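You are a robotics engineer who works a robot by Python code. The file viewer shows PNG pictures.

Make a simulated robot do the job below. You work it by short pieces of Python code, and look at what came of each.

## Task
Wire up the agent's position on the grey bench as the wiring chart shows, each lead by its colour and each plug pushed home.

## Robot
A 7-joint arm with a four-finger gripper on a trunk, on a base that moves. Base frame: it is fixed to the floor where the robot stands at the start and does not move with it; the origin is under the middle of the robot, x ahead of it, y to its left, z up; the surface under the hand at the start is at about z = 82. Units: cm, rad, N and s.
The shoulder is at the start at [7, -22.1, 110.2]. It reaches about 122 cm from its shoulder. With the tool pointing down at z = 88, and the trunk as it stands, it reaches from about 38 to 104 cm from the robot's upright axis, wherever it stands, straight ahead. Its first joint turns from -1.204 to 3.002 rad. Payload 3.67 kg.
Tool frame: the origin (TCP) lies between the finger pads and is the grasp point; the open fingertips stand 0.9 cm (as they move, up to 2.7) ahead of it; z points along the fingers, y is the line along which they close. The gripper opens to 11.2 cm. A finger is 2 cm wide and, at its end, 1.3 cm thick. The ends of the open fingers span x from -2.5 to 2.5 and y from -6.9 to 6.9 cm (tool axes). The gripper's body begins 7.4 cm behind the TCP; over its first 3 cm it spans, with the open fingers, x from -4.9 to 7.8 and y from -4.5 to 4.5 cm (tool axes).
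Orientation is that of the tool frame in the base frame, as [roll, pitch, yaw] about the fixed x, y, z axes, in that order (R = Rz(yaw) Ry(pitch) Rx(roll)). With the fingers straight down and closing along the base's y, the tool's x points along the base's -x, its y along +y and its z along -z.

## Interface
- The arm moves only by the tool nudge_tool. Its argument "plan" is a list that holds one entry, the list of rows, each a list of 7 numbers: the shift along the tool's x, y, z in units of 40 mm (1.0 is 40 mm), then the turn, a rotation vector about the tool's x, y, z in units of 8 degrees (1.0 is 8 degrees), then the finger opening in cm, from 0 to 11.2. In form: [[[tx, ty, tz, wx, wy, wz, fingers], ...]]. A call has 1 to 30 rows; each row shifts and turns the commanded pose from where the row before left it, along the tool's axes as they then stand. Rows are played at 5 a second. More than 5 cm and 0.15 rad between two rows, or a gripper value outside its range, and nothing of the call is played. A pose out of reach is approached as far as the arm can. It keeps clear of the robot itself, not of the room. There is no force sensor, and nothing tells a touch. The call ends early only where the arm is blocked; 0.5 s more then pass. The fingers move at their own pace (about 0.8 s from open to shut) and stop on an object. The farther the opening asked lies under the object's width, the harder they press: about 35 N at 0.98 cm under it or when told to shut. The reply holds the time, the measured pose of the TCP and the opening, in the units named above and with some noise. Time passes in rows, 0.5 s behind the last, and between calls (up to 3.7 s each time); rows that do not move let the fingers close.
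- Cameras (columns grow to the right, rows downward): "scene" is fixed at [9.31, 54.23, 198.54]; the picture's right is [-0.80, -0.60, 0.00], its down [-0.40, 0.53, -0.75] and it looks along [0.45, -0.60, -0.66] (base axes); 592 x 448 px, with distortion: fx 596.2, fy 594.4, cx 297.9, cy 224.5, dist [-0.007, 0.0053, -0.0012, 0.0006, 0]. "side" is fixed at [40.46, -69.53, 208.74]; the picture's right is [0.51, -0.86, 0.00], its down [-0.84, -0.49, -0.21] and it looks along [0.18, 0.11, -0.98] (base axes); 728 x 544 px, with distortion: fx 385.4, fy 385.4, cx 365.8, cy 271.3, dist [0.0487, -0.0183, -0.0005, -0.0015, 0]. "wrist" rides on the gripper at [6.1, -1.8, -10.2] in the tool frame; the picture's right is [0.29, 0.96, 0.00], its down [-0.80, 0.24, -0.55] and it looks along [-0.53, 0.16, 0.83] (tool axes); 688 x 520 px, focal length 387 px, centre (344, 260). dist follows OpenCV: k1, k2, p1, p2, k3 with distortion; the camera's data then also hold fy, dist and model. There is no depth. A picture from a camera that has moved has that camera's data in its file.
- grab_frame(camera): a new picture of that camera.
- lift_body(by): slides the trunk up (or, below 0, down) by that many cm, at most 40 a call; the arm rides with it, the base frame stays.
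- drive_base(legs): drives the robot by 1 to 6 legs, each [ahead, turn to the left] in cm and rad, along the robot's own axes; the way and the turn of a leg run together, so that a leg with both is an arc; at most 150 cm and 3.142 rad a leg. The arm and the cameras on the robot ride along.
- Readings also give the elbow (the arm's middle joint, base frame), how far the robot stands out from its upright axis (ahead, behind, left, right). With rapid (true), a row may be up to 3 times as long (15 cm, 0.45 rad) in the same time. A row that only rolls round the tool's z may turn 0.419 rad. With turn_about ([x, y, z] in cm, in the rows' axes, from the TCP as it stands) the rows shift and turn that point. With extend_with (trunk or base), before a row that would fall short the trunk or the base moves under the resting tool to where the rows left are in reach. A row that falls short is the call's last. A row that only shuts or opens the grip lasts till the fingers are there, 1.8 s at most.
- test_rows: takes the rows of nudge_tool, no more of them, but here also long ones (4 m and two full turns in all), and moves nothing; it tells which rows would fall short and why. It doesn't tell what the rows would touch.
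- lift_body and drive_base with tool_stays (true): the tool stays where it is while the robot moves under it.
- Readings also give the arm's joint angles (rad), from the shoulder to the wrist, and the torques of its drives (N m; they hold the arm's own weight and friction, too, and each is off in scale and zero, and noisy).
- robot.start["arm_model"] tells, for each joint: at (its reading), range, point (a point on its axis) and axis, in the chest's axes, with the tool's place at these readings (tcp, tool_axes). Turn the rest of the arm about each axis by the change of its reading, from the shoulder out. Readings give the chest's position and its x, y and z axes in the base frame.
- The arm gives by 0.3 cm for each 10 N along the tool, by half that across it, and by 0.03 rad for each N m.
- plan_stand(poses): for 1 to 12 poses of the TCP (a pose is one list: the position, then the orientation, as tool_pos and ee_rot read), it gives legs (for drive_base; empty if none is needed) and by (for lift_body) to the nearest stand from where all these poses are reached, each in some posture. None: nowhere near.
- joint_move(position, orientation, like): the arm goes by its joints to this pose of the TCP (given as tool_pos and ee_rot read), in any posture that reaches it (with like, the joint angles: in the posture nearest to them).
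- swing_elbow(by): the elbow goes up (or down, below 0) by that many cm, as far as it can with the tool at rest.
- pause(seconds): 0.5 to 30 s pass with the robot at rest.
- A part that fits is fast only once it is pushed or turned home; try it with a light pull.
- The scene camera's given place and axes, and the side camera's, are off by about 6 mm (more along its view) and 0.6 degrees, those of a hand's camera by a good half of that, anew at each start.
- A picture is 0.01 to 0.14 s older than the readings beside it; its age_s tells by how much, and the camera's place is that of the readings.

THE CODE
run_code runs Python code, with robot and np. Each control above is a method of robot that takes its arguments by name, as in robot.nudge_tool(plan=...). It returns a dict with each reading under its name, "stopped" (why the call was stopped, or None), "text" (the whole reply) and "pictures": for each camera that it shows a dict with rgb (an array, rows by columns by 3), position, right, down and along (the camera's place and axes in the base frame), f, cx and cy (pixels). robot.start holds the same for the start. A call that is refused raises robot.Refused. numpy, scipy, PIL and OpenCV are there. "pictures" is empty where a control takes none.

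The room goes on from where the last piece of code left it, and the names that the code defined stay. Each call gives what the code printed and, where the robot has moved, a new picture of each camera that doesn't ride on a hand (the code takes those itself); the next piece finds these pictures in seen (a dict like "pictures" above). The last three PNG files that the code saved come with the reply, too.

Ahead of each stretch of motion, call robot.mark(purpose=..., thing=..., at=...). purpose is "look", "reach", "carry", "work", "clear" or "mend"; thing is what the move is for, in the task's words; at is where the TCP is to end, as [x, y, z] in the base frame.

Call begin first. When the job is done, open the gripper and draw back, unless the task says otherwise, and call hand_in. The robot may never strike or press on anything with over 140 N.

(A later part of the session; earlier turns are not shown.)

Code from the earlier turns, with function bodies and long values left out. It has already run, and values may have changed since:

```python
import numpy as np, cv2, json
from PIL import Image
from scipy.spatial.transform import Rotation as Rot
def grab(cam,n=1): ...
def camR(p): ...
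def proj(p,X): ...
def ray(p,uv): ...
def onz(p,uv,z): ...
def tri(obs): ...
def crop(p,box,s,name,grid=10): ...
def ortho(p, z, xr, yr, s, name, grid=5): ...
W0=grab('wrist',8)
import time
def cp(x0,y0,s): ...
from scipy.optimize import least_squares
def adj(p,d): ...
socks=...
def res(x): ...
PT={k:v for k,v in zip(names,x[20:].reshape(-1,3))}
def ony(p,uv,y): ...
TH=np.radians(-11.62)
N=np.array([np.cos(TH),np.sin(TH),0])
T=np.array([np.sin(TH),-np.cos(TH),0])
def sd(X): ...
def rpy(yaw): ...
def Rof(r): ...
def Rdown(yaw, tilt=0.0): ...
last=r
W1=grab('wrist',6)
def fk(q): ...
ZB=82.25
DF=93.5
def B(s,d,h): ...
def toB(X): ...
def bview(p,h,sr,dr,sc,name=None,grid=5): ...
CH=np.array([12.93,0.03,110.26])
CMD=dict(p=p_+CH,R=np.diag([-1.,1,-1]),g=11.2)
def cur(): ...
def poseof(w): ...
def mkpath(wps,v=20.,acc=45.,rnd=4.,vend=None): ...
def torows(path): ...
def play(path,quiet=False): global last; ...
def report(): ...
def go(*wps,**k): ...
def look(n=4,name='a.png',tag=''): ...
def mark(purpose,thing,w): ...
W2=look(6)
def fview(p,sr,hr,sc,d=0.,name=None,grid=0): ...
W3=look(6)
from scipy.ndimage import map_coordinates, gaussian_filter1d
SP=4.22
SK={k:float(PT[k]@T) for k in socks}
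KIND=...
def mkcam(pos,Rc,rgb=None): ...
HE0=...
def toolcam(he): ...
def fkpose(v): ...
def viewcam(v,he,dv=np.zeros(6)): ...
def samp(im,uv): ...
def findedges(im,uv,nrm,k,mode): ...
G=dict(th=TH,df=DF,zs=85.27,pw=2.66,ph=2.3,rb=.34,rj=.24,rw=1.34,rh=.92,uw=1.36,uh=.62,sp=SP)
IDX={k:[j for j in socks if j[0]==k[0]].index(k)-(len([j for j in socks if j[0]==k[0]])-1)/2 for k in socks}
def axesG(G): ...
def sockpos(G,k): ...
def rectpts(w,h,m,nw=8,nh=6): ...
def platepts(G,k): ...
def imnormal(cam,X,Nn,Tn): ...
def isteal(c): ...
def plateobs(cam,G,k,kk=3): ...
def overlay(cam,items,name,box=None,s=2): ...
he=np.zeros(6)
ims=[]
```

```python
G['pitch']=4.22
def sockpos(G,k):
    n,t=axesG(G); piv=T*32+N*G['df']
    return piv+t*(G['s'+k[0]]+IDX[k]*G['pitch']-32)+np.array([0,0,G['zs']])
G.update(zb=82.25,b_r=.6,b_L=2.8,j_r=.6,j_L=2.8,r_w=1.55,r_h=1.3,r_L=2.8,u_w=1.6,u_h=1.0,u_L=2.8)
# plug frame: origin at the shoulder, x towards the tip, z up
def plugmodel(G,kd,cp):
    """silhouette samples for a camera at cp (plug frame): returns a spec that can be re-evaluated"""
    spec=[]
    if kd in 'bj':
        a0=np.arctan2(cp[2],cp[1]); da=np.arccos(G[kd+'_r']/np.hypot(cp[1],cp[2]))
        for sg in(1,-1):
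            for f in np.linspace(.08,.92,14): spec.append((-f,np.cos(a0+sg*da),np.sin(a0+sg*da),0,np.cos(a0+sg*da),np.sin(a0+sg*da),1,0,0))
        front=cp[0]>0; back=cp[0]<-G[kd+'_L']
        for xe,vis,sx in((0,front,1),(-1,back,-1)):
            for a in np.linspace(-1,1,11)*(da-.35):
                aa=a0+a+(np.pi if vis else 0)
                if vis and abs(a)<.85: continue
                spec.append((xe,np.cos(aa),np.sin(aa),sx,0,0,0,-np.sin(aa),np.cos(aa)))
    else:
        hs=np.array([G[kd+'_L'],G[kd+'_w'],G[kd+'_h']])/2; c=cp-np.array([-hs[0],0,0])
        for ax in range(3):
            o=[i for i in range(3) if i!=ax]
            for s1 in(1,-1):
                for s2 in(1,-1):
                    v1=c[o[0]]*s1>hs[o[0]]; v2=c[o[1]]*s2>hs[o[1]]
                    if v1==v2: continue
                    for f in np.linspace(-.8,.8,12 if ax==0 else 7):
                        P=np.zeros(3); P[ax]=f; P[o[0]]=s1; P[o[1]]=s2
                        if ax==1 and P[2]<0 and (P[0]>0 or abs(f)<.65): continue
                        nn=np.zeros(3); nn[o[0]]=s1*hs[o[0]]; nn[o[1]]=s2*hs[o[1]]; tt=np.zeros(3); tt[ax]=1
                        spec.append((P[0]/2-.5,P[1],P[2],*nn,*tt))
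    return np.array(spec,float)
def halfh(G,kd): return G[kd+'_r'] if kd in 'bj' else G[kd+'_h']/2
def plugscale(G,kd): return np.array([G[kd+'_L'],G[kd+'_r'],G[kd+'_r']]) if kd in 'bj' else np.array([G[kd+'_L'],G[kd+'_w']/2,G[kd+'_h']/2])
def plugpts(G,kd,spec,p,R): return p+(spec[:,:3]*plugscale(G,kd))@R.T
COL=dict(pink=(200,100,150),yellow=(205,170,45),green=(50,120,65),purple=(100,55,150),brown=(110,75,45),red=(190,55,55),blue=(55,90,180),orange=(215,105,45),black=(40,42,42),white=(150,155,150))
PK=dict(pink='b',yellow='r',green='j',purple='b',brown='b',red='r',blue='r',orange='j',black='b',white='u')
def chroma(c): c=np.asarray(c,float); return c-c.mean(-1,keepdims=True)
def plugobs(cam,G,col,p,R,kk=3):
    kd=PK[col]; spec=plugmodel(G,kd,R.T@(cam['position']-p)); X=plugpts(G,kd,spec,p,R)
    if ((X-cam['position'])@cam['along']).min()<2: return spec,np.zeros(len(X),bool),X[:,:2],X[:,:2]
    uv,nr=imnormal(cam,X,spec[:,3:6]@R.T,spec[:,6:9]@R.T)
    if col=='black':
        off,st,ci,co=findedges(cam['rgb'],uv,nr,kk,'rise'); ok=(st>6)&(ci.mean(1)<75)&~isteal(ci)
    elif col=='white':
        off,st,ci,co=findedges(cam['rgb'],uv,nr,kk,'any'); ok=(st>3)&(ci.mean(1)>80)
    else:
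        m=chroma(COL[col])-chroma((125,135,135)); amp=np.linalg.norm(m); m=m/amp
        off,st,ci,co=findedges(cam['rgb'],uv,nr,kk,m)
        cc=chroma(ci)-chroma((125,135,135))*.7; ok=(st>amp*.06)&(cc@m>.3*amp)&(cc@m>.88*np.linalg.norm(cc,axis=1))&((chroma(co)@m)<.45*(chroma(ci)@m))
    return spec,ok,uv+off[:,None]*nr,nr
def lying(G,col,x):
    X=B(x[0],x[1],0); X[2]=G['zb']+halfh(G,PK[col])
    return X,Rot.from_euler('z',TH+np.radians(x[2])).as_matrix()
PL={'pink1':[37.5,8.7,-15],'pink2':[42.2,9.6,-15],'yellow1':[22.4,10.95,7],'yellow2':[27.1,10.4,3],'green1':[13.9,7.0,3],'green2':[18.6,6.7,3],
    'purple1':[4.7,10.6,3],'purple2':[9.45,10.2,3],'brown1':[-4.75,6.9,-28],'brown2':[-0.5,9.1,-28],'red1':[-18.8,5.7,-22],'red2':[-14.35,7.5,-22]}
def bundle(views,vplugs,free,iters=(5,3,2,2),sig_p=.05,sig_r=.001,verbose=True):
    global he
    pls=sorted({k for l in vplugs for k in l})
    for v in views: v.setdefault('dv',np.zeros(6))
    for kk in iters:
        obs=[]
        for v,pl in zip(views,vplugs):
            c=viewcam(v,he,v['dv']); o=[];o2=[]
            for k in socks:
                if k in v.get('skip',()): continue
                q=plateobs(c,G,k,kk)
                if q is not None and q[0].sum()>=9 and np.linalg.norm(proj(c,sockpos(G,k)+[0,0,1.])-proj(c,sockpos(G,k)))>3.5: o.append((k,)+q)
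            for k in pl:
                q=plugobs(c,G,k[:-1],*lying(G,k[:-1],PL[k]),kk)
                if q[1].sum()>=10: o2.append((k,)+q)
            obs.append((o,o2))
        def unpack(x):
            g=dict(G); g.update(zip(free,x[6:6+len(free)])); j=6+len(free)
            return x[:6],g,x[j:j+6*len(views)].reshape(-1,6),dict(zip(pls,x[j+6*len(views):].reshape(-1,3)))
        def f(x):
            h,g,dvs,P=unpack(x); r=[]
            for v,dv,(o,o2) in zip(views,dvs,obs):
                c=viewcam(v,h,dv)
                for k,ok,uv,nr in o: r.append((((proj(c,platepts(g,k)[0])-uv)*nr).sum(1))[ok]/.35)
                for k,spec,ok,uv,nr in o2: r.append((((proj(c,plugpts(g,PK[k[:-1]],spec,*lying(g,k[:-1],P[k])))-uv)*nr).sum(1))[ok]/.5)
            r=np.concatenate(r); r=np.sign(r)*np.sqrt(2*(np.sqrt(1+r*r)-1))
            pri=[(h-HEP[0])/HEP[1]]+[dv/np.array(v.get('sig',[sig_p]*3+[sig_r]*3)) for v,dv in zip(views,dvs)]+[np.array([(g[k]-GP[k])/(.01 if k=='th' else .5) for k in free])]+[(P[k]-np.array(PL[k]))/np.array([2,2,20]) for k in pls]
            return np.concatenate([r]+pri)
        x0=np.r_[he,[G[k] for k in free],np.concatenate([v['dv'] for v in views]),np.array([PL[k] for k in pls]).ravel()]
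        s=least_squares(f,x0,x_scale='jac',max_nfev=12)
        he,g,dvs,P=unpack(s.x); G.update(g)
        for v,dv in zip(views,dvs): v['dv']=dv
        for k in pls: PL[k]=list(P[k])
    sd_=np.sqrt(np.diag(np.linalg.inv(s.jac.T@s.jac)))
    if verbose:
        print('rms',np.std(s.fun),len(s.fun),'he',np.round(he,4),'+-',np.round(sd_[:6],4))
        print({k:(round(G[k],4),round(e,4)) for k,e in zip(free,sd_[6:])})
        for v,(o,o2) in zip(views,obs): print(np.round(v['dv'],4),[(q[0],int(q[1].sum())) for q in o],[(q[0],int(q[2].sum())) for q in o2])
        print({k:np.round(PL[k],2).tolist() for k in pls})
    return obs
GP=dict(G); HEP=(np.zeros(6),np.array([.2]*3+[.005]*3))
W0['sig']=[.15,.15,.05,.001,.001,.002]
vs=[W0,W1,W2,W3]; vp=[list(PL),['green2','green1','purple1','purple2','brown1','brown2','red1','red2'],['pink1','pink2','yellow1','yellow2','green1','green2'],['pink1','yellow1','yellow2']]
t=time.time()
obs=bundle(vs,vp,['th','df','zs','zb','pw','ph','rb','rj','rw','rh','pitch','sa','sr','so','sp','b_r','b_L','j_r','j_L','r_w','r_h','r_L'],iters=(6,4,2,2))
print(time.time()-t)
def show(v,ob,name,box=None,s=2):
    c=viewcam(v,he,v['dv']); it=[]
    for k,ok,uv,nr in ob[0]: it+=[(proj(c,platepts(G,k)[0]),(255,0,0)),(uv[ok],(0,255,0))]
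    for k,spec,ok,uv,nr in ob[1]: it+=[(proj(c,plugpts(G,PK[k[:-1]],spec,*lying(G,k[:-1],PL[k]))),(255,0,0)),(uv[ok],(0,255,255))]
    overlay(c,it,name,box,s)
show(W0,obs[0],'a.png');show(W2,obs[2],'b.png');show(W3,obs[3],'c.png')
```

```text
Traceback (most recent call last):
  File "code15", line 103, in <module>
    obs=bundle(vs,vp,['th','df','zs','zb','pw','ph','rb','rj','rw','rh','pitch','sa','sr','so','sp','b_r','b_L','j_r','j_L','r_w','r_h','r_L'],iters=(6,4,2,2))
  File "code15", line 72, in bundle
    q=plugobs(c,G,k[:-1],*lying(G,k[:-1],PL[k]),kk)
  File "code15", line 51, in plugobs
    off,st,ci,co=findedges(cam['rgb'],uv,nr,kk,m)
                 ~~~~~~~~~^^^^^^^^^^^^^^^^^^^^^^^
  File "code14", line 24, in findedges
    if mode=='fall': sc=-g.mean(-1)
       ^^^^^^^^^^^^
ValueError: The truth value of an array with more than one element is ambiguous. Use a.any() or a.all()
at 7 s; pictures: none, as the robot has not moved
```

```python
def findedges(im,uv,nrm,k,mode):
    t=np.arange(-k-3,k+3.01,.25)
    pr=samp(im.astype(np.float32),uv[:,None]+t[None,:,None]*nrm[:,None])
    g=gaussian_filter1d(pr,2.5,axis=1,order=1)*4
    if not isinstance(mode,str): sc=-(g@mode)
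    elif mode=='fall': sc=-g.mean(-1)
    elif mode=='rise': sc=g.mean(-1)
    else: sc=np.linalg.norm(g,axis=-1)/1.73
    sc2=sc.copy(); sc2[:,:12]=-1e9; sc2[:,-12:]=-1e9
    i=sc2.argmax(1); a=np.arange(len(i)); y0,y1,y2=sc[a,i-1],sc[a,i],sc[a,i+1]
    off=t[i]+.25*np.clip(.5*(y0-y2)/np.minimum(y0-2*y1+y2,-1e-6),-1,1)
    ok=(y1>=y0)&(y1>=y2)&(uv[:,0]>4)&(uv[:,0]<683)&(uv[:,1]>4)&(uv[:,1]<515)
    return off,np.where(ok,y1,0),pr[a,i-8],pr[a,i+8]
t=time.time()
obs=bundle(vs,vp,['th','df','zs','zb','pw','ph','rb','rj','rw','rh','pitch','sa','sr','so','sp','b_r','b_L','j_r','j_L','r_w','r_h','r_L'],iters=(6,4,2,2))
print(time.time()-t)
def show(v,ob,name,box=None,s=2):
    c=viewcam(v,he,v['dv']); it=[]
    for k,ok,uv,nr in ob[0]: it+=[(proj(c,platepts(G,k)[0]),(255,0,0)),(uv[ok],(0,255,0))]
    for k,spec,ok,uv,nr in ob[1]: it+=[(proj(c,plugpts(G,PK[k[:-1]],spec,*lying(G,k[:-1],PL[k]))),(255,0,0)),(uv[ok],(0,255,255))]
    overlay(c,it,name,box,s)
show(W0,obs[0],'a.png');show(W2,obs[2],'b.png');show(W3,obs[3],'c.png')
```

```text
rms 0.45607613691355325 2041 he [ 0.193  -0.0768  0.0504 -0.0036  0.0004 -0.0011] +- [0.141  0.1311 0.1748 0.0007 0.0018 0.0027]
{'th': (np.float64(-0.206), np.float64(0.0026)), 'df': (np.float64(92.9649), np.float64(0.1538)), 'zs': (np.float64(85.4821), np.float64(0.1809)), 'zb': (np.float64(82.3509), np.float64(0.1808)), 'pw': (np.float64(2.6381), np.float64(0.0065)), 'ph': (np.float64(2.2331), np.float64(0.0075)), 'rb': (np.float64(0.3188), np.float64(0.0039)), 'rj': (np.float64(-1.4288), np.float64(0.0172)), 'rw': (np.float64(1.2993), np.float64(0.0119)), 'rh': (np.float64(0.871), np.float64(0.0112)), 'pitch': (np.float64(4.1855), np.float64(0.0074)), 'sa': (np.float64(-13.5541), np.float64(0.164)), 'sr': (np.float64(2.3721), np.float64(0.1557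)), 'so': (np.float64(25.7871), np.float64(0.1535)), 'sp': (np.float64(49.7056), np.float64(0.1628)), 'b_r': (np.float64(0.5906), np.float64(0.0026)), 'b_L': (np.float64(2.6994), np.float64(0.0104)), 'j_r': (np.float64(0.5609), np.float64(0.0034)), 'j_L': (np.float64(2.6413), np.float64(0.0158)), 'r_w': (np.float64(1.4874), np.float64(0.0082)), 'r_h': (np.float64(1.0957), np.float64(0.0129)), 'r_L': (np.float64(2.6596), np.float64(0.0083))}
[ 0.027  -0.089  -0.0147 -0.0005  0.0002 -0.0015] [('aDC', 23), ('aIN', 32), ('rOUT', 30), ('rDC', 31), ('rIN', 35), ('rLAN', 32), ('oREC', 32), ('oA', 36), ('oVOICE', 33)] [('pink1', 43), ('pink2', 20), ('yellow1', 47), ('yellow2', 46), ('green1', 43), ('green2', 43), ('purple1', 43), ('purple2', 43), ('brown1', 43), ('brown2', 43), ('red1', 45), ('red2', 46)]
[-0.0113 -0.0358  0.0624 -0.0003 -0.0005 -0.0001] [('aDC', 21), ('aIN', 31), ('oB', 21), ('oC', 22), ('oD', 23)] [('green2', 36), ('green1', 43), ('purple1', 43), ('purple2', 42), ('brown1', 38), ('brown2', 37), ('red1', 41), ('red2', 41)]
[-0.0089  0.0346 -0.0072 -0.0001 -0.0006  0.    ] [('rLAN', 39), ('oC', 14), ('oD', 39), ('oVOICE', 40), ('pLINE', 39), ('pPC', 40)] [('pink1', 43), ('pink2', 43), ('yellow1', 46), ('yellow2', 46), ('green1', 43), ('green2', 43)]
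[ 0.0212  0.0035 -0.0436  0.0011  0.0003  0.0005] [('oA', 40), ('oB', 14), ('oVOICE', 40), ('pDC', 40)] [('pink1', 43), ('yellow1', 27), ('yellow2', 46)]
{'brown1': [-4.89, 7.1, -28.39], 'brown2': [-0.67, 9.33, -27.99], 'green1': [13.59, 7.43, 3.55], 'green2': [18.37, 7.13, 3.43], 'pink1': [37.33, 9.17, -17.69], 'pink2': [42.0, 10.09, -19.06], 'purple1': [4.52, 10.9, 3.75], 'purple2': [9.29, 10.55, 3.86], 'red1': [-18.76, 5.87, -22.6], 'red2': [-14.37, 7.76, -22.56], 'yellow1': [22.34, 11.28, 9.0], 'yellow2': [27.12, 10.79, 3.48]}
75.2320384979248
at 7 s; pictures: a.png, b.png, c.png
```

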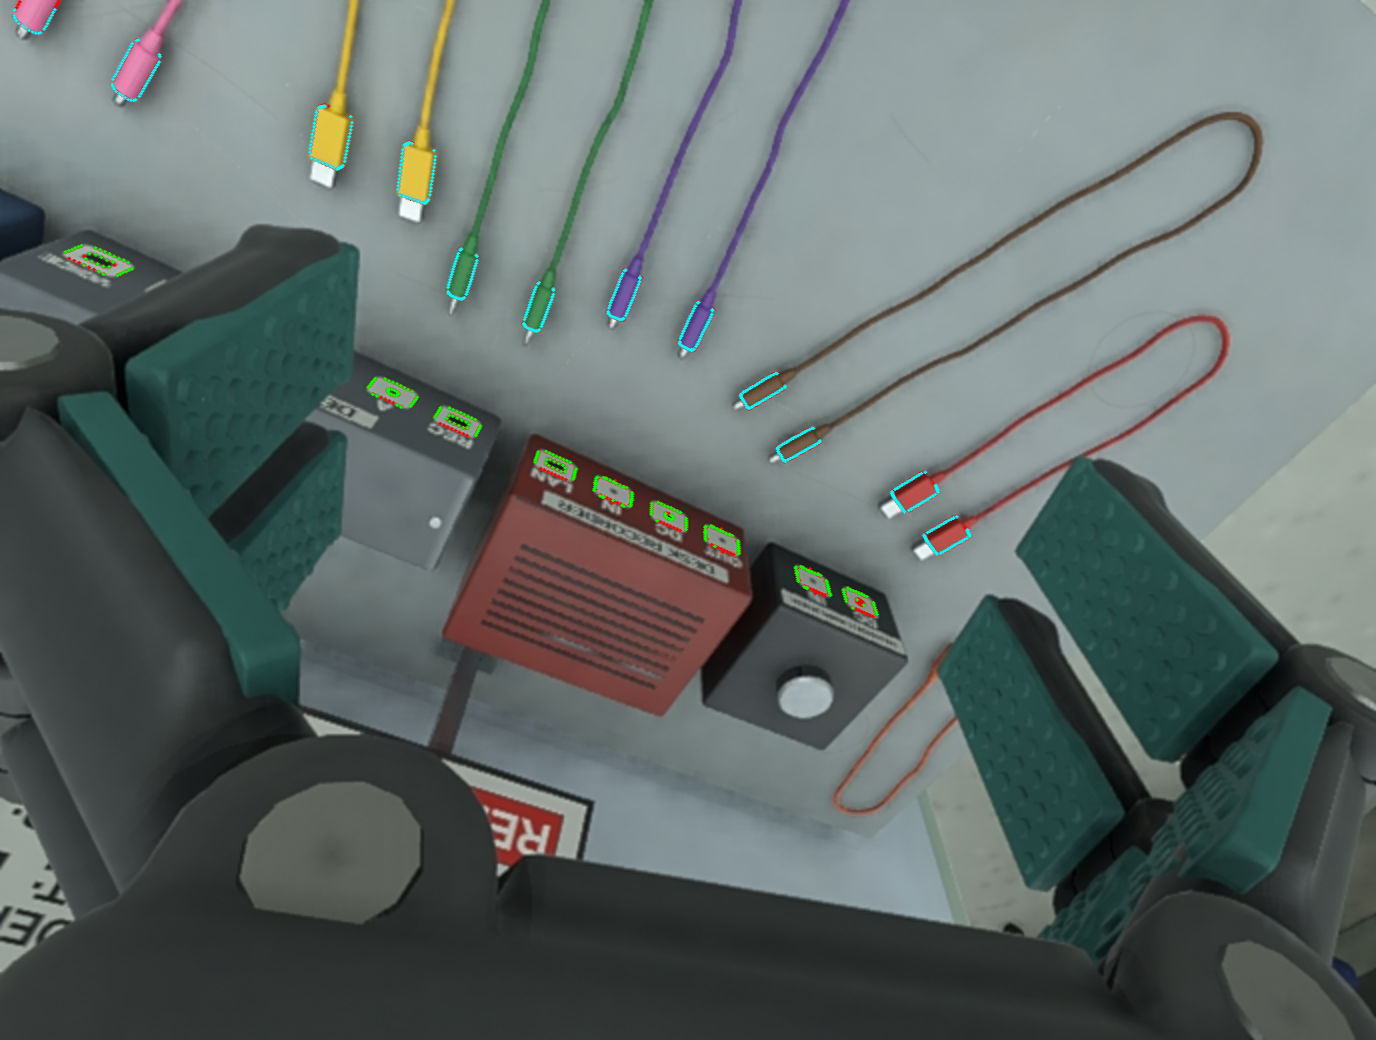

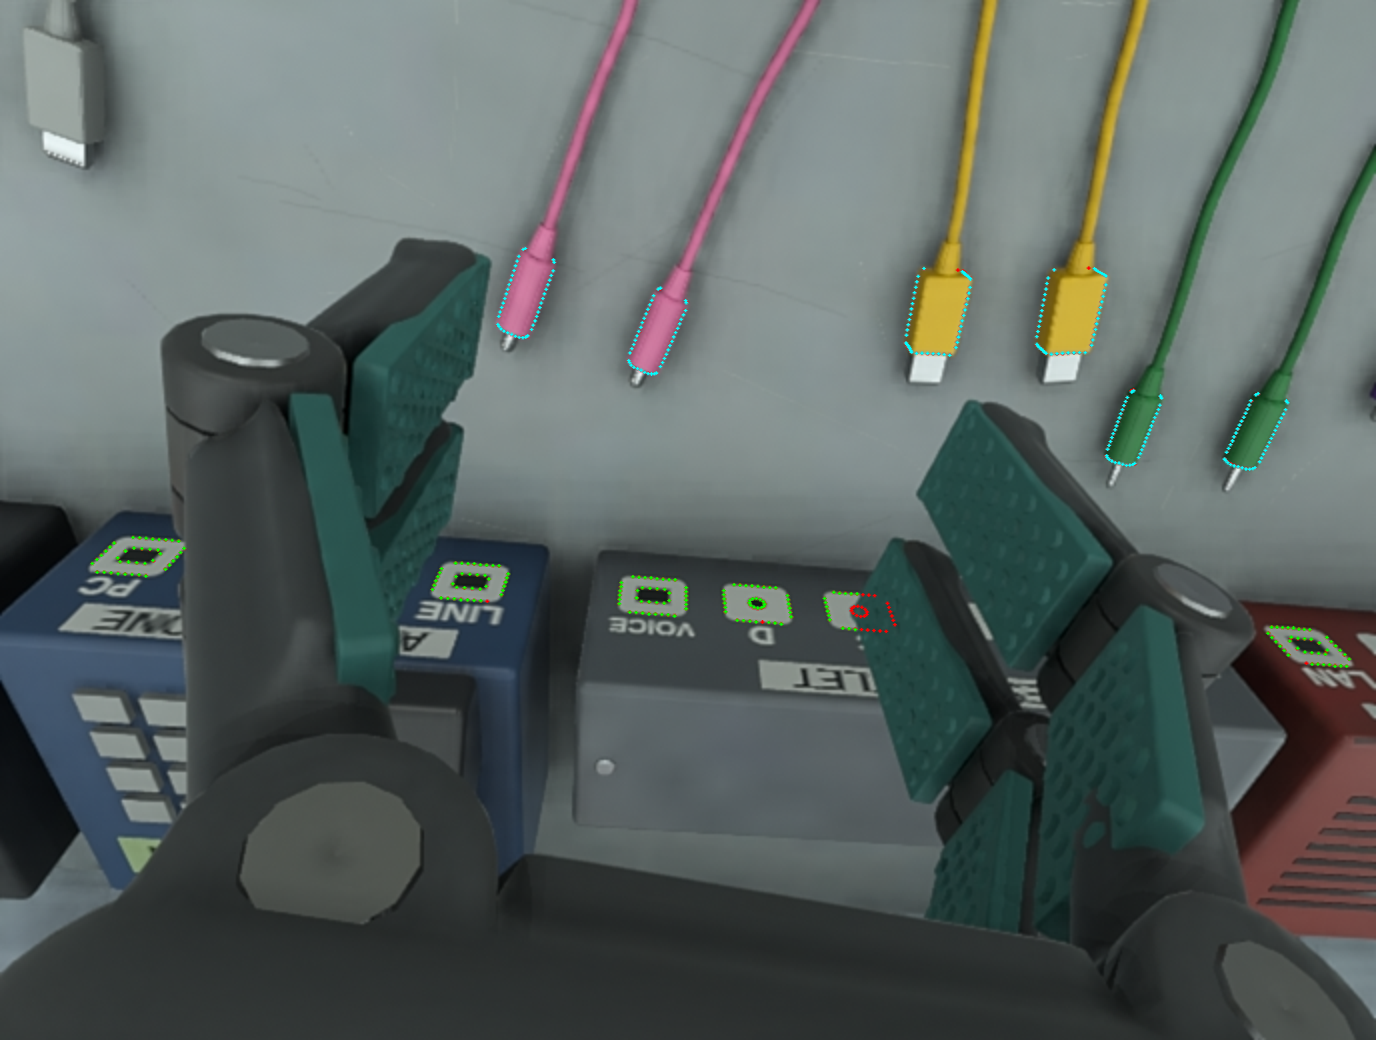

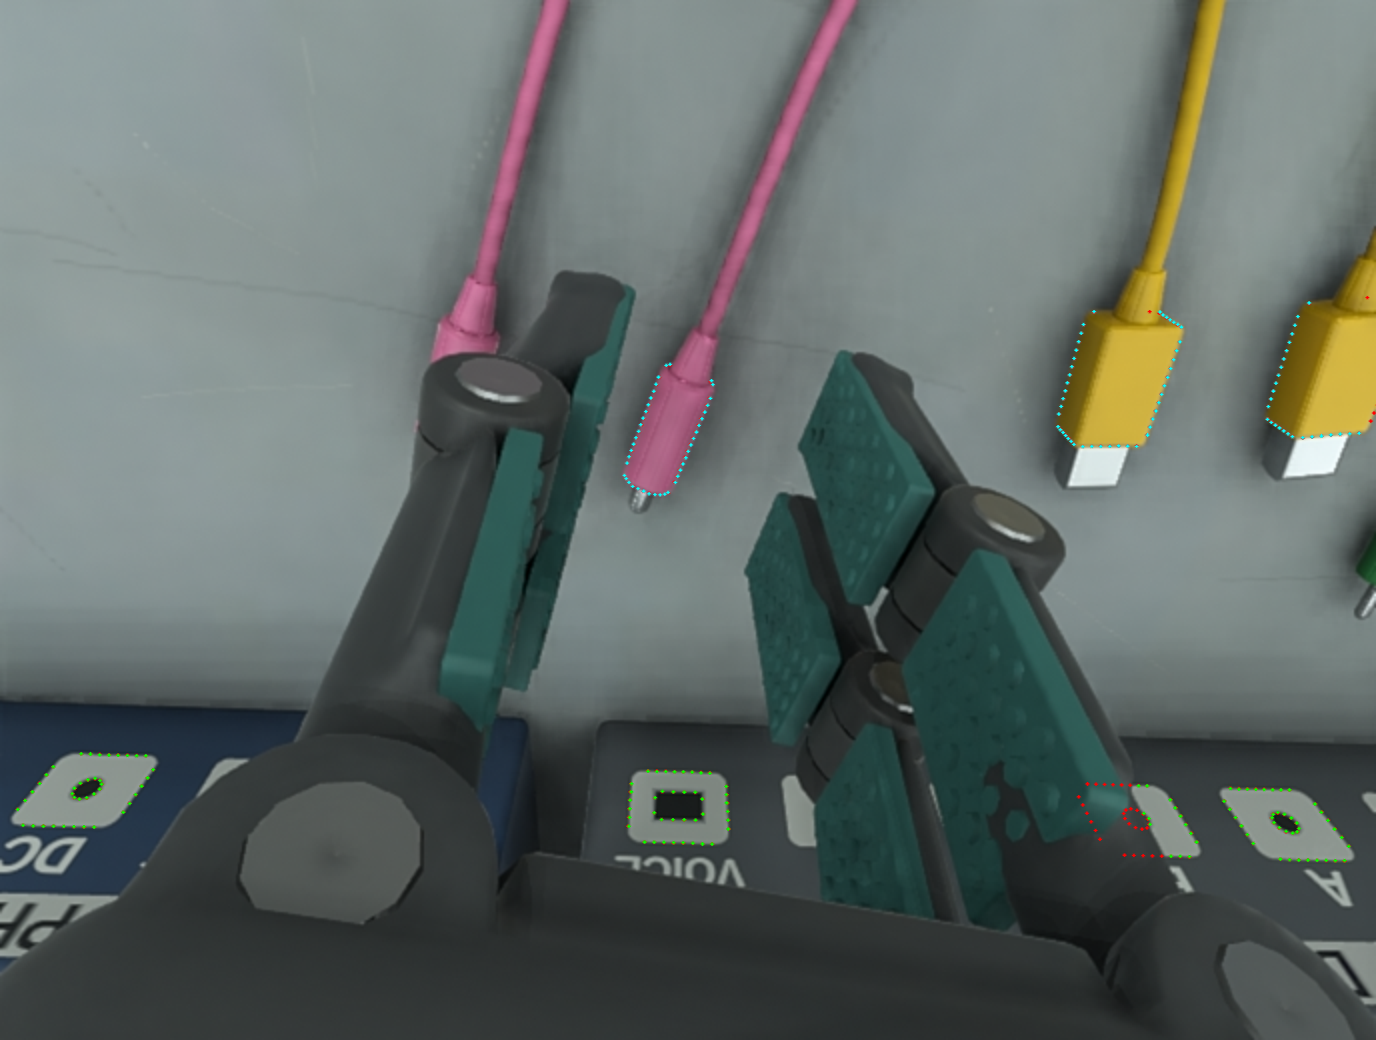

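```python
G['rj']=.21
a1=crop(W3,(255,120,335,240),7,None,10); a2=crop(W3,(360,165,480,385),3.82,None,10); a3=crop(W2,(415,190,535,410),3.82,None,10)
Image.fromarray(np.hstack([a1[:840],a2[:840],a3[:840]])).save('a.png')
def tcam(he): 
    p,R=toolcam(he); return mkcam(p,R)
def tipline(v,c,side,x0,x1,z0):
    # pad tip edge as a silhouette teal -> background
    out=[]
    for it in range(2):
        xs=np.linspace(x0,x1,12); X=np.c_[xs,0*xs+side*v['w']/2,0*xs+z0]
        uv,nr=imnormal(c,X,np.tile([0,-side,1.],(12,1)),np.tile([1.,0,0],(12,1)))
        off,st,ci,co=findedges(v['rgb'],uv,nr,14,'rise'); ok=(st>8)&isteal(ci)
        d=ray(c,(uv+off[:,None]*nr)[ok])
    return d
W0['w']=11.17
c=tcam(he); print(c['position'])
for v,z0 in((W0,.7),(W2,1.8),(W3,2.5)):
    r={}
    for side in(1,-1):
        d=np.r_[tipline(v,c,side,.9,2.1,z0),tipline(v,c,side,-2.1,-.9,z0)]
        k=d[:,1]/d[:,2]; kx=d[:,0]/d[:,2]; r[side]=np.median(k)
        print(v['w'],side,len(k),np.round(np.median(k),4),np.round(np.std(k),4),np.round(np.polyfit(kx,k,1),4))
    dz=v['w']/(r[1]-r[-1]); print('  dz',dz,'cam y',v['w']/2-r[1]*dz)
```

```text
[  6.27303566  -1.89683862 -10.18959499]
11.17 1 21 0.7109 0.0003 [3.000e-04 7.109e-01]
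11.17 -1 24 -0.3193 0.0005 [ 0.0024 -0.3179]
  dz 10.843322066343895 cam y -2.1229851761594754
8.1 1 19 0.5121 0.0019 [0.0057 0.5145]
8.1 -1 24 -0.1588 0.0005 [ 0.0026 -0.1575]
  dz 12.073598541854548 cam y -2.133238867880965
3.55 1 24 0.3104 0.0004 [0.001  0.3109]
3.55 -1 24 0.029 0.0008 [-0.0041  0.0268]
  dz 12.615988386012193 cam y -2.141477542682939
at 7 s; pictures: a.png
```

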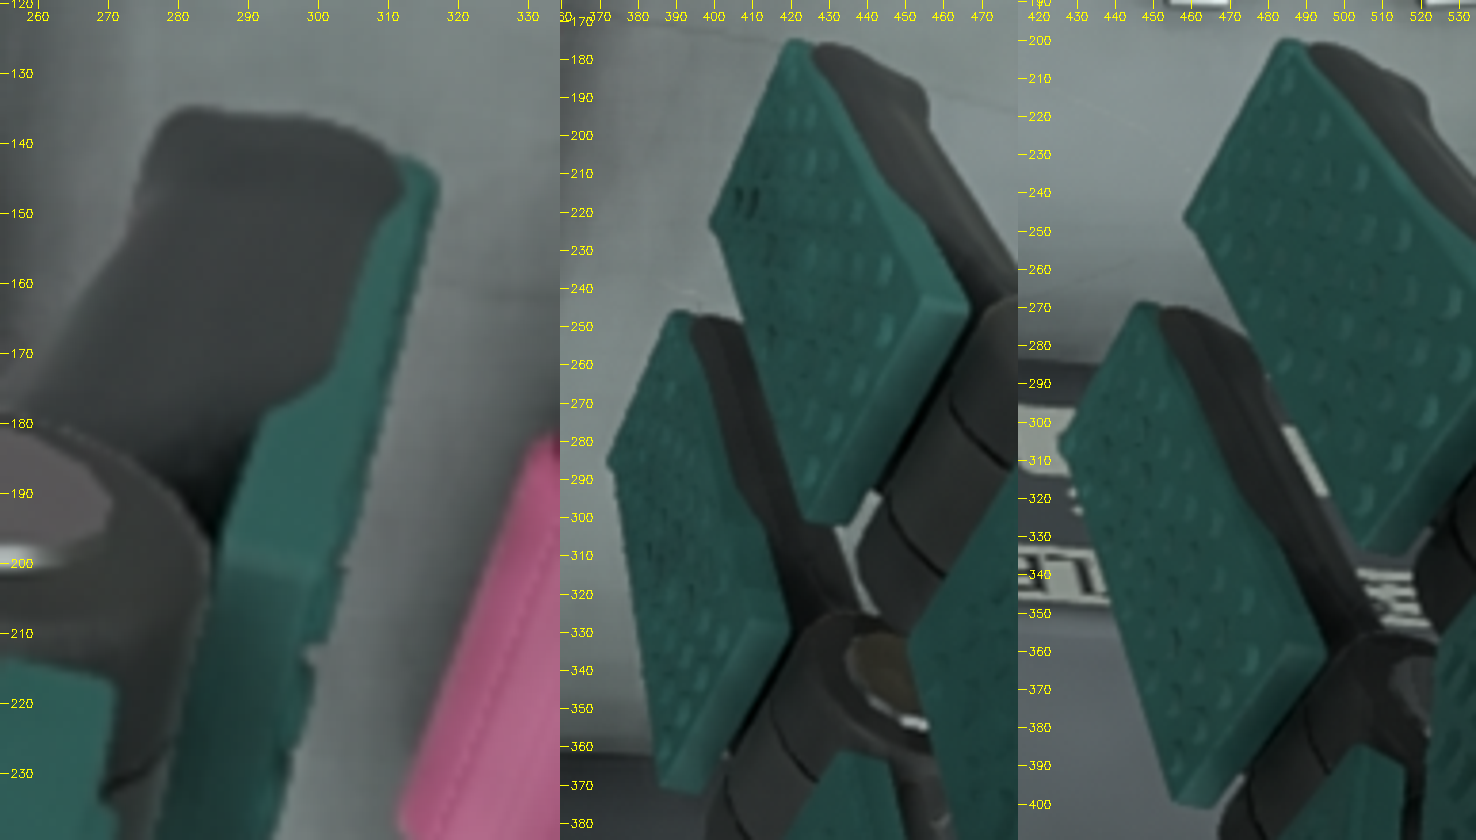

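```python
c=tcam(he); c['position']=np.array([0,-2.13,-9.96])
def atz(c,uv,z): d=ray(c,uv); return c['position']+d*(z-c['position'][2])/d[2]
for uv in [(419,175),(398.5,222.5),(389.5,246),(371.5,285),(317.5,144)]: print(np.round(atz(c,uv,2.66),2))
for uv in [(484,199.5),(458,246),(446,269),(425.5,305)]: print(np.round(atz(c,uv,2.11),2))
for l,r in [((498/2-.5,379/2-.5),(1008/2-.5,517/2-.5)),((255/2-.5,340/2-.5),(1193/2-.5,587/2-.5))]:
    dl,dr=ray(c,l),ray(c,r); dl/=dl[2]; dr/=dr[2]; dz=2*2.13/(dl[1]+dr[1]); print('knuckle',np.round(c['position']+dl*dz,2),np.round(c['position']+dr*dz,2))
```

```text
[-3.96  1.79  2.66]
[-5.88  1.79  2.66]
[-6.93  1.83  2.66]
[-8.9   1.78  2.66]
[-3.93 -1.8   2.66]
[-3.96  4.08  2.11]
[-5.91  4.06  2.11]
[-6.98  4.08  2.11]
[-8.85  4.05  2.11]
knuckle [-3.83 -3.11 -2.11] [-3.83  3.11 -2.11]
knuckle [-3.82 -5.37 -2.69] [-3.81  5.37 -2.69]
at 7 s; pictures: none, as the robot has not moved
```

```python
def fkpose(v):
    if '_fk' not in v:
        p,R=fk(v['q']); v['_fk']=(p+v.get('ch',CH),R)
    return v['_fk']
he[:3]=np.array([6.42,-2.13,-9.96])-HE0['p']
HEP=(np.r_[he[:3],0,0,0],np.array([.02]*3+[.005]*3))
for k in ('zs','zb'): G[k]-=.23
G['df']-=.13
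for k in PL: PL[k][1]+=.13
for k in PL: PL[k][0]+=.2
for k in 'arop': G['s'+k]+=.2
t=time.time()
obs=bundle(vs,vp,['th','df','zs','zb','pw','ph','rb','rw','rh','pitch','sa','sr','so','sp','b_r','b_L','j_r','j_L','r_w','r_h','r_L'],iters=(4,2,2))
print(time.time()-t)
for v in (W2,W3):
    p,R=fkpose(v); p=p+v['dv'][:3]; R=Rot.from_rotvec(v['dv'][3:]).as_matrix()@R
    print('true-cmd',np.round(toB(p)-toB(v['cmd'][0]),2),np.round(Rot.from_matrix(v['cmd'][1].T@R).as_rotvec(),4),'read-true',np.round(toB(v['read'][0])-toB(p),2),np.round(Rot.from_matrix(R.T@v['read'][1]).as_rotvec(),4))
```

```text
rms 0.41201832717438364 2004 he [ 3.410e-01 -3.079e-01  2.798e-01 -3.900e-03  2.000e-04  1.300e-03] +- [0.0199 0.0199 0.02   0.0007 0.0017 0.0024]
{'th': (np.float64(-0.2085), np.float64(0.0024)), 'df': (np.float64(92.7862), np.float64(0.0649)), 'zs': (np.float64(85.2763), np.float64(0.0596)), 'zb': (np.float64(82.1431), np.float64(0.0602)), 'pw': (np.float64(2.6365), np.float64(0.0062)), 'ph': (np.float64(2.2303), np.float64(0.007)), 'rb': (np.float64(0.3191), np.float64(0.0039)), 'rw': (np.float64(1.2999), np.float64(0.0119)), 'rh': (np.float64(0.8702), np.float64(0.0111)), 'pitch': (np.float64(4.183), np.float64(0.0067)), 'sa': (np.float64(-13.2863), np.float64(0.0854)), 'sr': (np.float64(2.6294), np.float64(0.0674)), 'so': (np.float64(26.0315), np.float64(0.0567)), 'sp': (np.float64(49.9342), np.float64(0.0702)), 'b_r': (np.float64(0.5903), np.float64(0.0025)), 'b_L': (np.float64(2.6981), np.float64(0.0102)), 'j_r': (np.float64(0.5607), np.float64(0.0034)), 'j_L': (np.float64(2.64), np.float64(0.0157)), 'r_w': (np.float64(1.4866), np.float64(0.0081)), 'r_h': (np.float64(1.095), np.float64(0.0129)), 'r_L': (np.float64(2.6582), np.float64(0.0081))}
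[ 0.0151 -0.0349 -0.0163 -0.0004  0.0003 -0.0015] [('aDC', 23), ('aIN', 24), ('rOUT', 21), ('rDC', 31), ('rIN', 25), ('rLAN', 32), ('oREC', 32), ('oA', 36), ('oVOICE', 34)] [('pink1', 43), ('pink2', 20), ('yellow1', 47), ('yellow2', 46), ('green1', 43), ('green2', 43), ('purple1', 43), ('purple2', 43), ('brown1', 43), ('brown2', 43), ('red1', 45), ('red2', 46)]
[-0.0249 -0.0236  0.0596 -0.     -0.0003 -0.0001] [('aDC', 19), ('aIN', 21), ('oB', 21), ('oC', 23), ('oD', 24)] [('green2', 36), ('green1', 43), ('purple1', 43), ('purple2', 42), ('brown1', 38), ('brown2', 37), ('red1', 41), ('red2', 41)]
[-0.0044  0.0378 -0.0067 -0.0003 -0.0006 -0.    ] [('rLAN', 39), ('oC', 14), ('oD', 39), ('oVOICE', 40), ('pLINE', 39), ('pPC', 40)] [('pink1', 43), ('pink2', 43), ('yellow1', 46), ('yellow2', 46), ('green1', 43), ('green2', 43)]
[ 0.0353 -0.0085 -0.0356  0.0009  0.0003  0.0004] [('oA', 40), ('oB', 14), ('oVOICE', 40), ('pDC', 40)] [('pink1', 43), ('yellow1', 27), ('yellow2', 46)]
{'brown1': [-4.65, 7.19, -28.53], 'brown2': [-0.44, 9.42, -28.13], 'green1': [13.82, 7.55, 3.42], 'green2': [18.6, 7.27, 3.29], 'pink1': [37.55, 9.36, -17.83], 'pink2': [42.21, 10.29, -19.18], 'purple1': [4.75, 11.0, 3.62], 'purple2': [9.52, 10.67, 3.72], 'red1': [-18.51, 5.92, -22.74], 'red2': [-14.13, 7.82, -22.7], 'yellow1': [22.56, 11.43, 8.87], 'yellow2': [27.34, 10.95, 3.35]}
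25.976912021636963
true-cmd [-0.08  0.07  0.11] [-0.0003  0.0051  0.0017] read-true [ 0.05 -0.17 -0.08] [-0.0003  0.0019  0.0001]
true-cmd [-0.13 -0.02  0.16] [0.0008 0.0048 0.0013] read-true [ 0.15 -0.02  0.07] [ 0.0008 -0.0008 -0.0009]
at 7 s; pictures: none, as the robot has not moved
```

```python
def graspw(x,back=3.2):
    a=np.radians(x[2]); return np.array([x[0]+back*np.sin(a),x[1]+back*np.cos(a)])
sg=graspw(PL['pink1']); print(sg)
w=[sg[0]+.12,sg[1],2.58,PL['pink1'][2],0,2.8]
mark('reach','pink lead plug',w)
path=mkpath([w],v=8,acc=25)
path=np.vstack([path,w,w[:5]+[0]])
play(path); W4=look(6)
```

```text
[36.57116091 12.40600756]
t 8.9 stopped None cmd [ 36.69  12.41   2.58 -17.83  -0.     0.  ] w 1.29 
  read-cmd [-0.19 -0.02  0.  ] fk-cmd [-0.07 -0.12  0.14] rot [ 0.0025 -0.0028  0.0009] chest [12.95, 0.01, 110.25] tq [31.19, -17.75, 2.44, -8.03, -0.18, 0.35, -0.07]
at 9 s; pictures: scene, side, a.png
```

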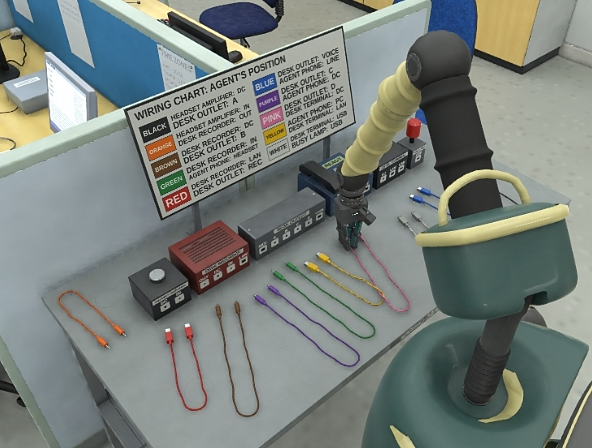

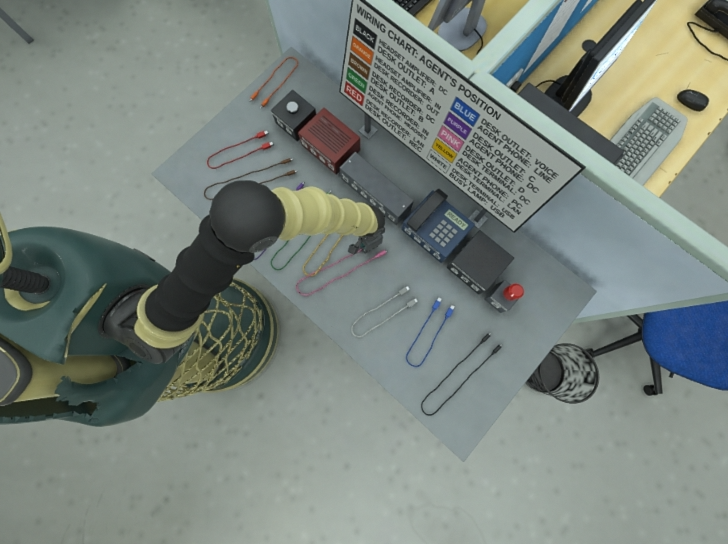

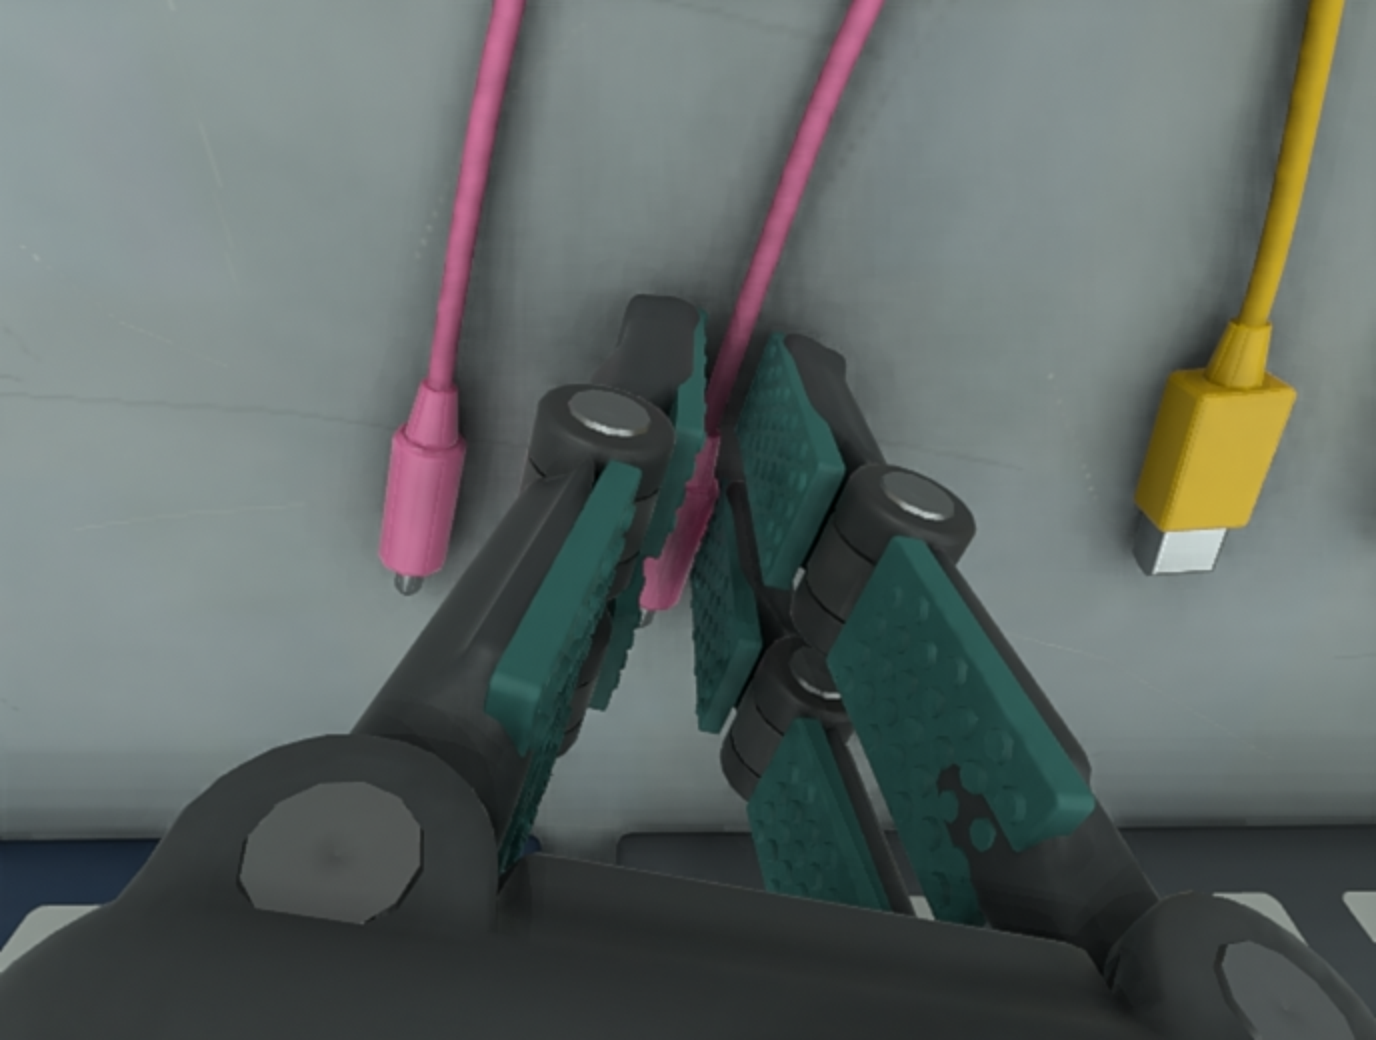

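```python
def locate(v,pls=(),iters=(6,3,2),sig=(.05,.0012),only=None,verbose=True):
    """camera pose of one view from plates and known plugs"""
    v.setdefault('dv',np.zeros(6)); sg=np.array([sig[0]]*3+[sig[1]]*3)
    for kk in iters:
        c=viewcam(v,he,v['dv']); o=[];o2=[]
        for k in (only or socks):
            if k in v.get('skip',()): continue
            q=plateobs(c,G,k,kk)
            if q is not None and q[0].sum()>=8: o.append((k,)+q)
        for k in pls:
            q=plugobs(c,G,k[:-1],*lying(G,k[:-1],PL[k]),kk)
            if q[1].sum()>=10: o2.append((k,)+q)
        XX=[platepts(G,k)[0][ok] for k,ok,uv,nr in o]+[plugpts(G,PK[k[:-1]],sp_,*lying(G,k[:-1],PL[k]))[ok] for k,sp_,ok,uv,nr in o2]
        if not XX: print('nothing seen'); return o,o2
        XX=np.vstack(XX); UU=np.vstack([q[-2][q[-3]] for q in o+o2]); NN=np.vstack([q[-1][q[-3]] for q in o+o2])
        def f(dv):
            r=((proj(viewcam(v,he,dv),XX)-UU)*NN).sum(1)/.5
            return np.r_[np.sign(r)*np.sqrt(np.log1p(r*r)) if kk<4 else np.sign(r)*np.sqrt(2*(np.sqrt(1+r*r)-1)),dv/sg]
        s=least_squares(f,v['dv'],x_scale=sg); v['dv']=s.x
    v['cov']=np.linalg.inv(s.jac.T@s.jac)
    if verbose: print('locate dv(s,d,h)',np.round([v['dv'][:3]@T,-v['dv'][:3]@N,v['dv'][2]],3),np.round(v['dv'][3:],4),'rms px',round(np.std(s.fun)*.5,2),[(q[0],int(q[-3].sum())) for q in o+o2])
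    return o,o2
def truepose(v):
    p,R=fkpose(v); dv=v.get('dv',np.zeros(6)); return p+dv[:3],Rot.from_rotvec(dv[3:]).as_matrix()@R
FL=np.diag([-1.,1,-1])
def hand2pose(x):  # x,y,z of the shoulder in the tool frame, then roll,pitch(+ nose down),yaw of the plug
    return np.array(x[:3]),FL@Rot.from_euler('xyz',x[3:]).as_matrix()
def pose2hand(v,p,R):
    tp,tR=truepose(v); return np.r_[tR.T@(p-tp),Rot.from_matrix(FL@tR.T@R).as_euler('xyz')]
PIN=dict(b=(.26,.9),j=(.175,1.3),r=(.57,.4,1.15),u=(.6,.23,1.0))
def wire(kd):
    L=G[kd+'_L']; segs=[]
    if kd in 'bj':
        a=np.linspace(0,2*np.pi,25); ring=lambda x,r:np.c_[0*a+x,r*np.cos(a),r*np.sin(a)]
        segs=[ring(0,G[kd+'_r']),ring(-L,G[kd+'_r']),ring(PIN[kd][1]-PIN[kd][0]*.5,PIN[kd][0]),ring(-L-1.05,.27),np.array([[-L-1.05,0,0],[PIN[kd][1],0,0]])]
    else:
        rc=lambda x,w,h:np.array([[x,w,h],[x,-w,h],[x,-w,-h],[x,w,-h],[x,w,h]]); w,h=G[kd+'_w']/2,G[kd+'_h']/2; pw,ph,pl=PIN[kd]
        segs=[rc(0,w,h),rc(-L,w,h),rc(pl,pw,ph),rc(0,pw,ph)]+[np.array([[0,a*w,b*h],[-L,a*w,b*h]]) for a in(1,-1) for b in(1,-1)]+[np.array([[0,a*pw,ph],[pl,a*pw,ph]]) for a in(1,-1)]
    return segs
def drawhand(v,col,x,box=(295,205,385,335),s=8,extra=(),gain=1.5):
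    c=tcam(he); c['rgb']=np.clip(v['rgb']*float(gain),0,255).astype(np.uint8); im0=crop(c,box,s,None,10); im=im0.copy(); p,R=hand2pose(x)
    def pl(X,colr): cv2.polylines(im,[np.round(((proj(c,X)-np.array(box[:2])+.5)*s-.5)*16).astype(np.int32)],False,colr,1,cv2.LINE_AA,4)
    for sgm in wire(PK[col]): pl(p+sgm@R.T,(255,255,255))
    for X in extra: pl(X,(255,0,0))
    return np.hstack([im0,im])
ob=locate(W4,['pink2','yellow2'])
x0=pose2hand(W4,*lying(G,'pink',PL['pink1'])); print(np.round(x0,3), 'tcp over bench',truepose(W4)[0][2]-G['zb'])
Image.fromarray(drawhand(W4,'pink',x0)).save('a.png'); show(W4,ob,'b.png')
```

```text
locate dv(s,d,h) [-0.034  0.095 -0.004] [ 0.0005  0.0002 -0.0004] rms px 0.23 [('pink2', 43), ('yellow2', 45)]
[-3.165e+00  1.400e-02  2.241e+00  2.000e-03  2.000e-03  1.000e-03] tcp over bench 2.8243630279718275
at 9 s; pictures: a.png, b.png
```

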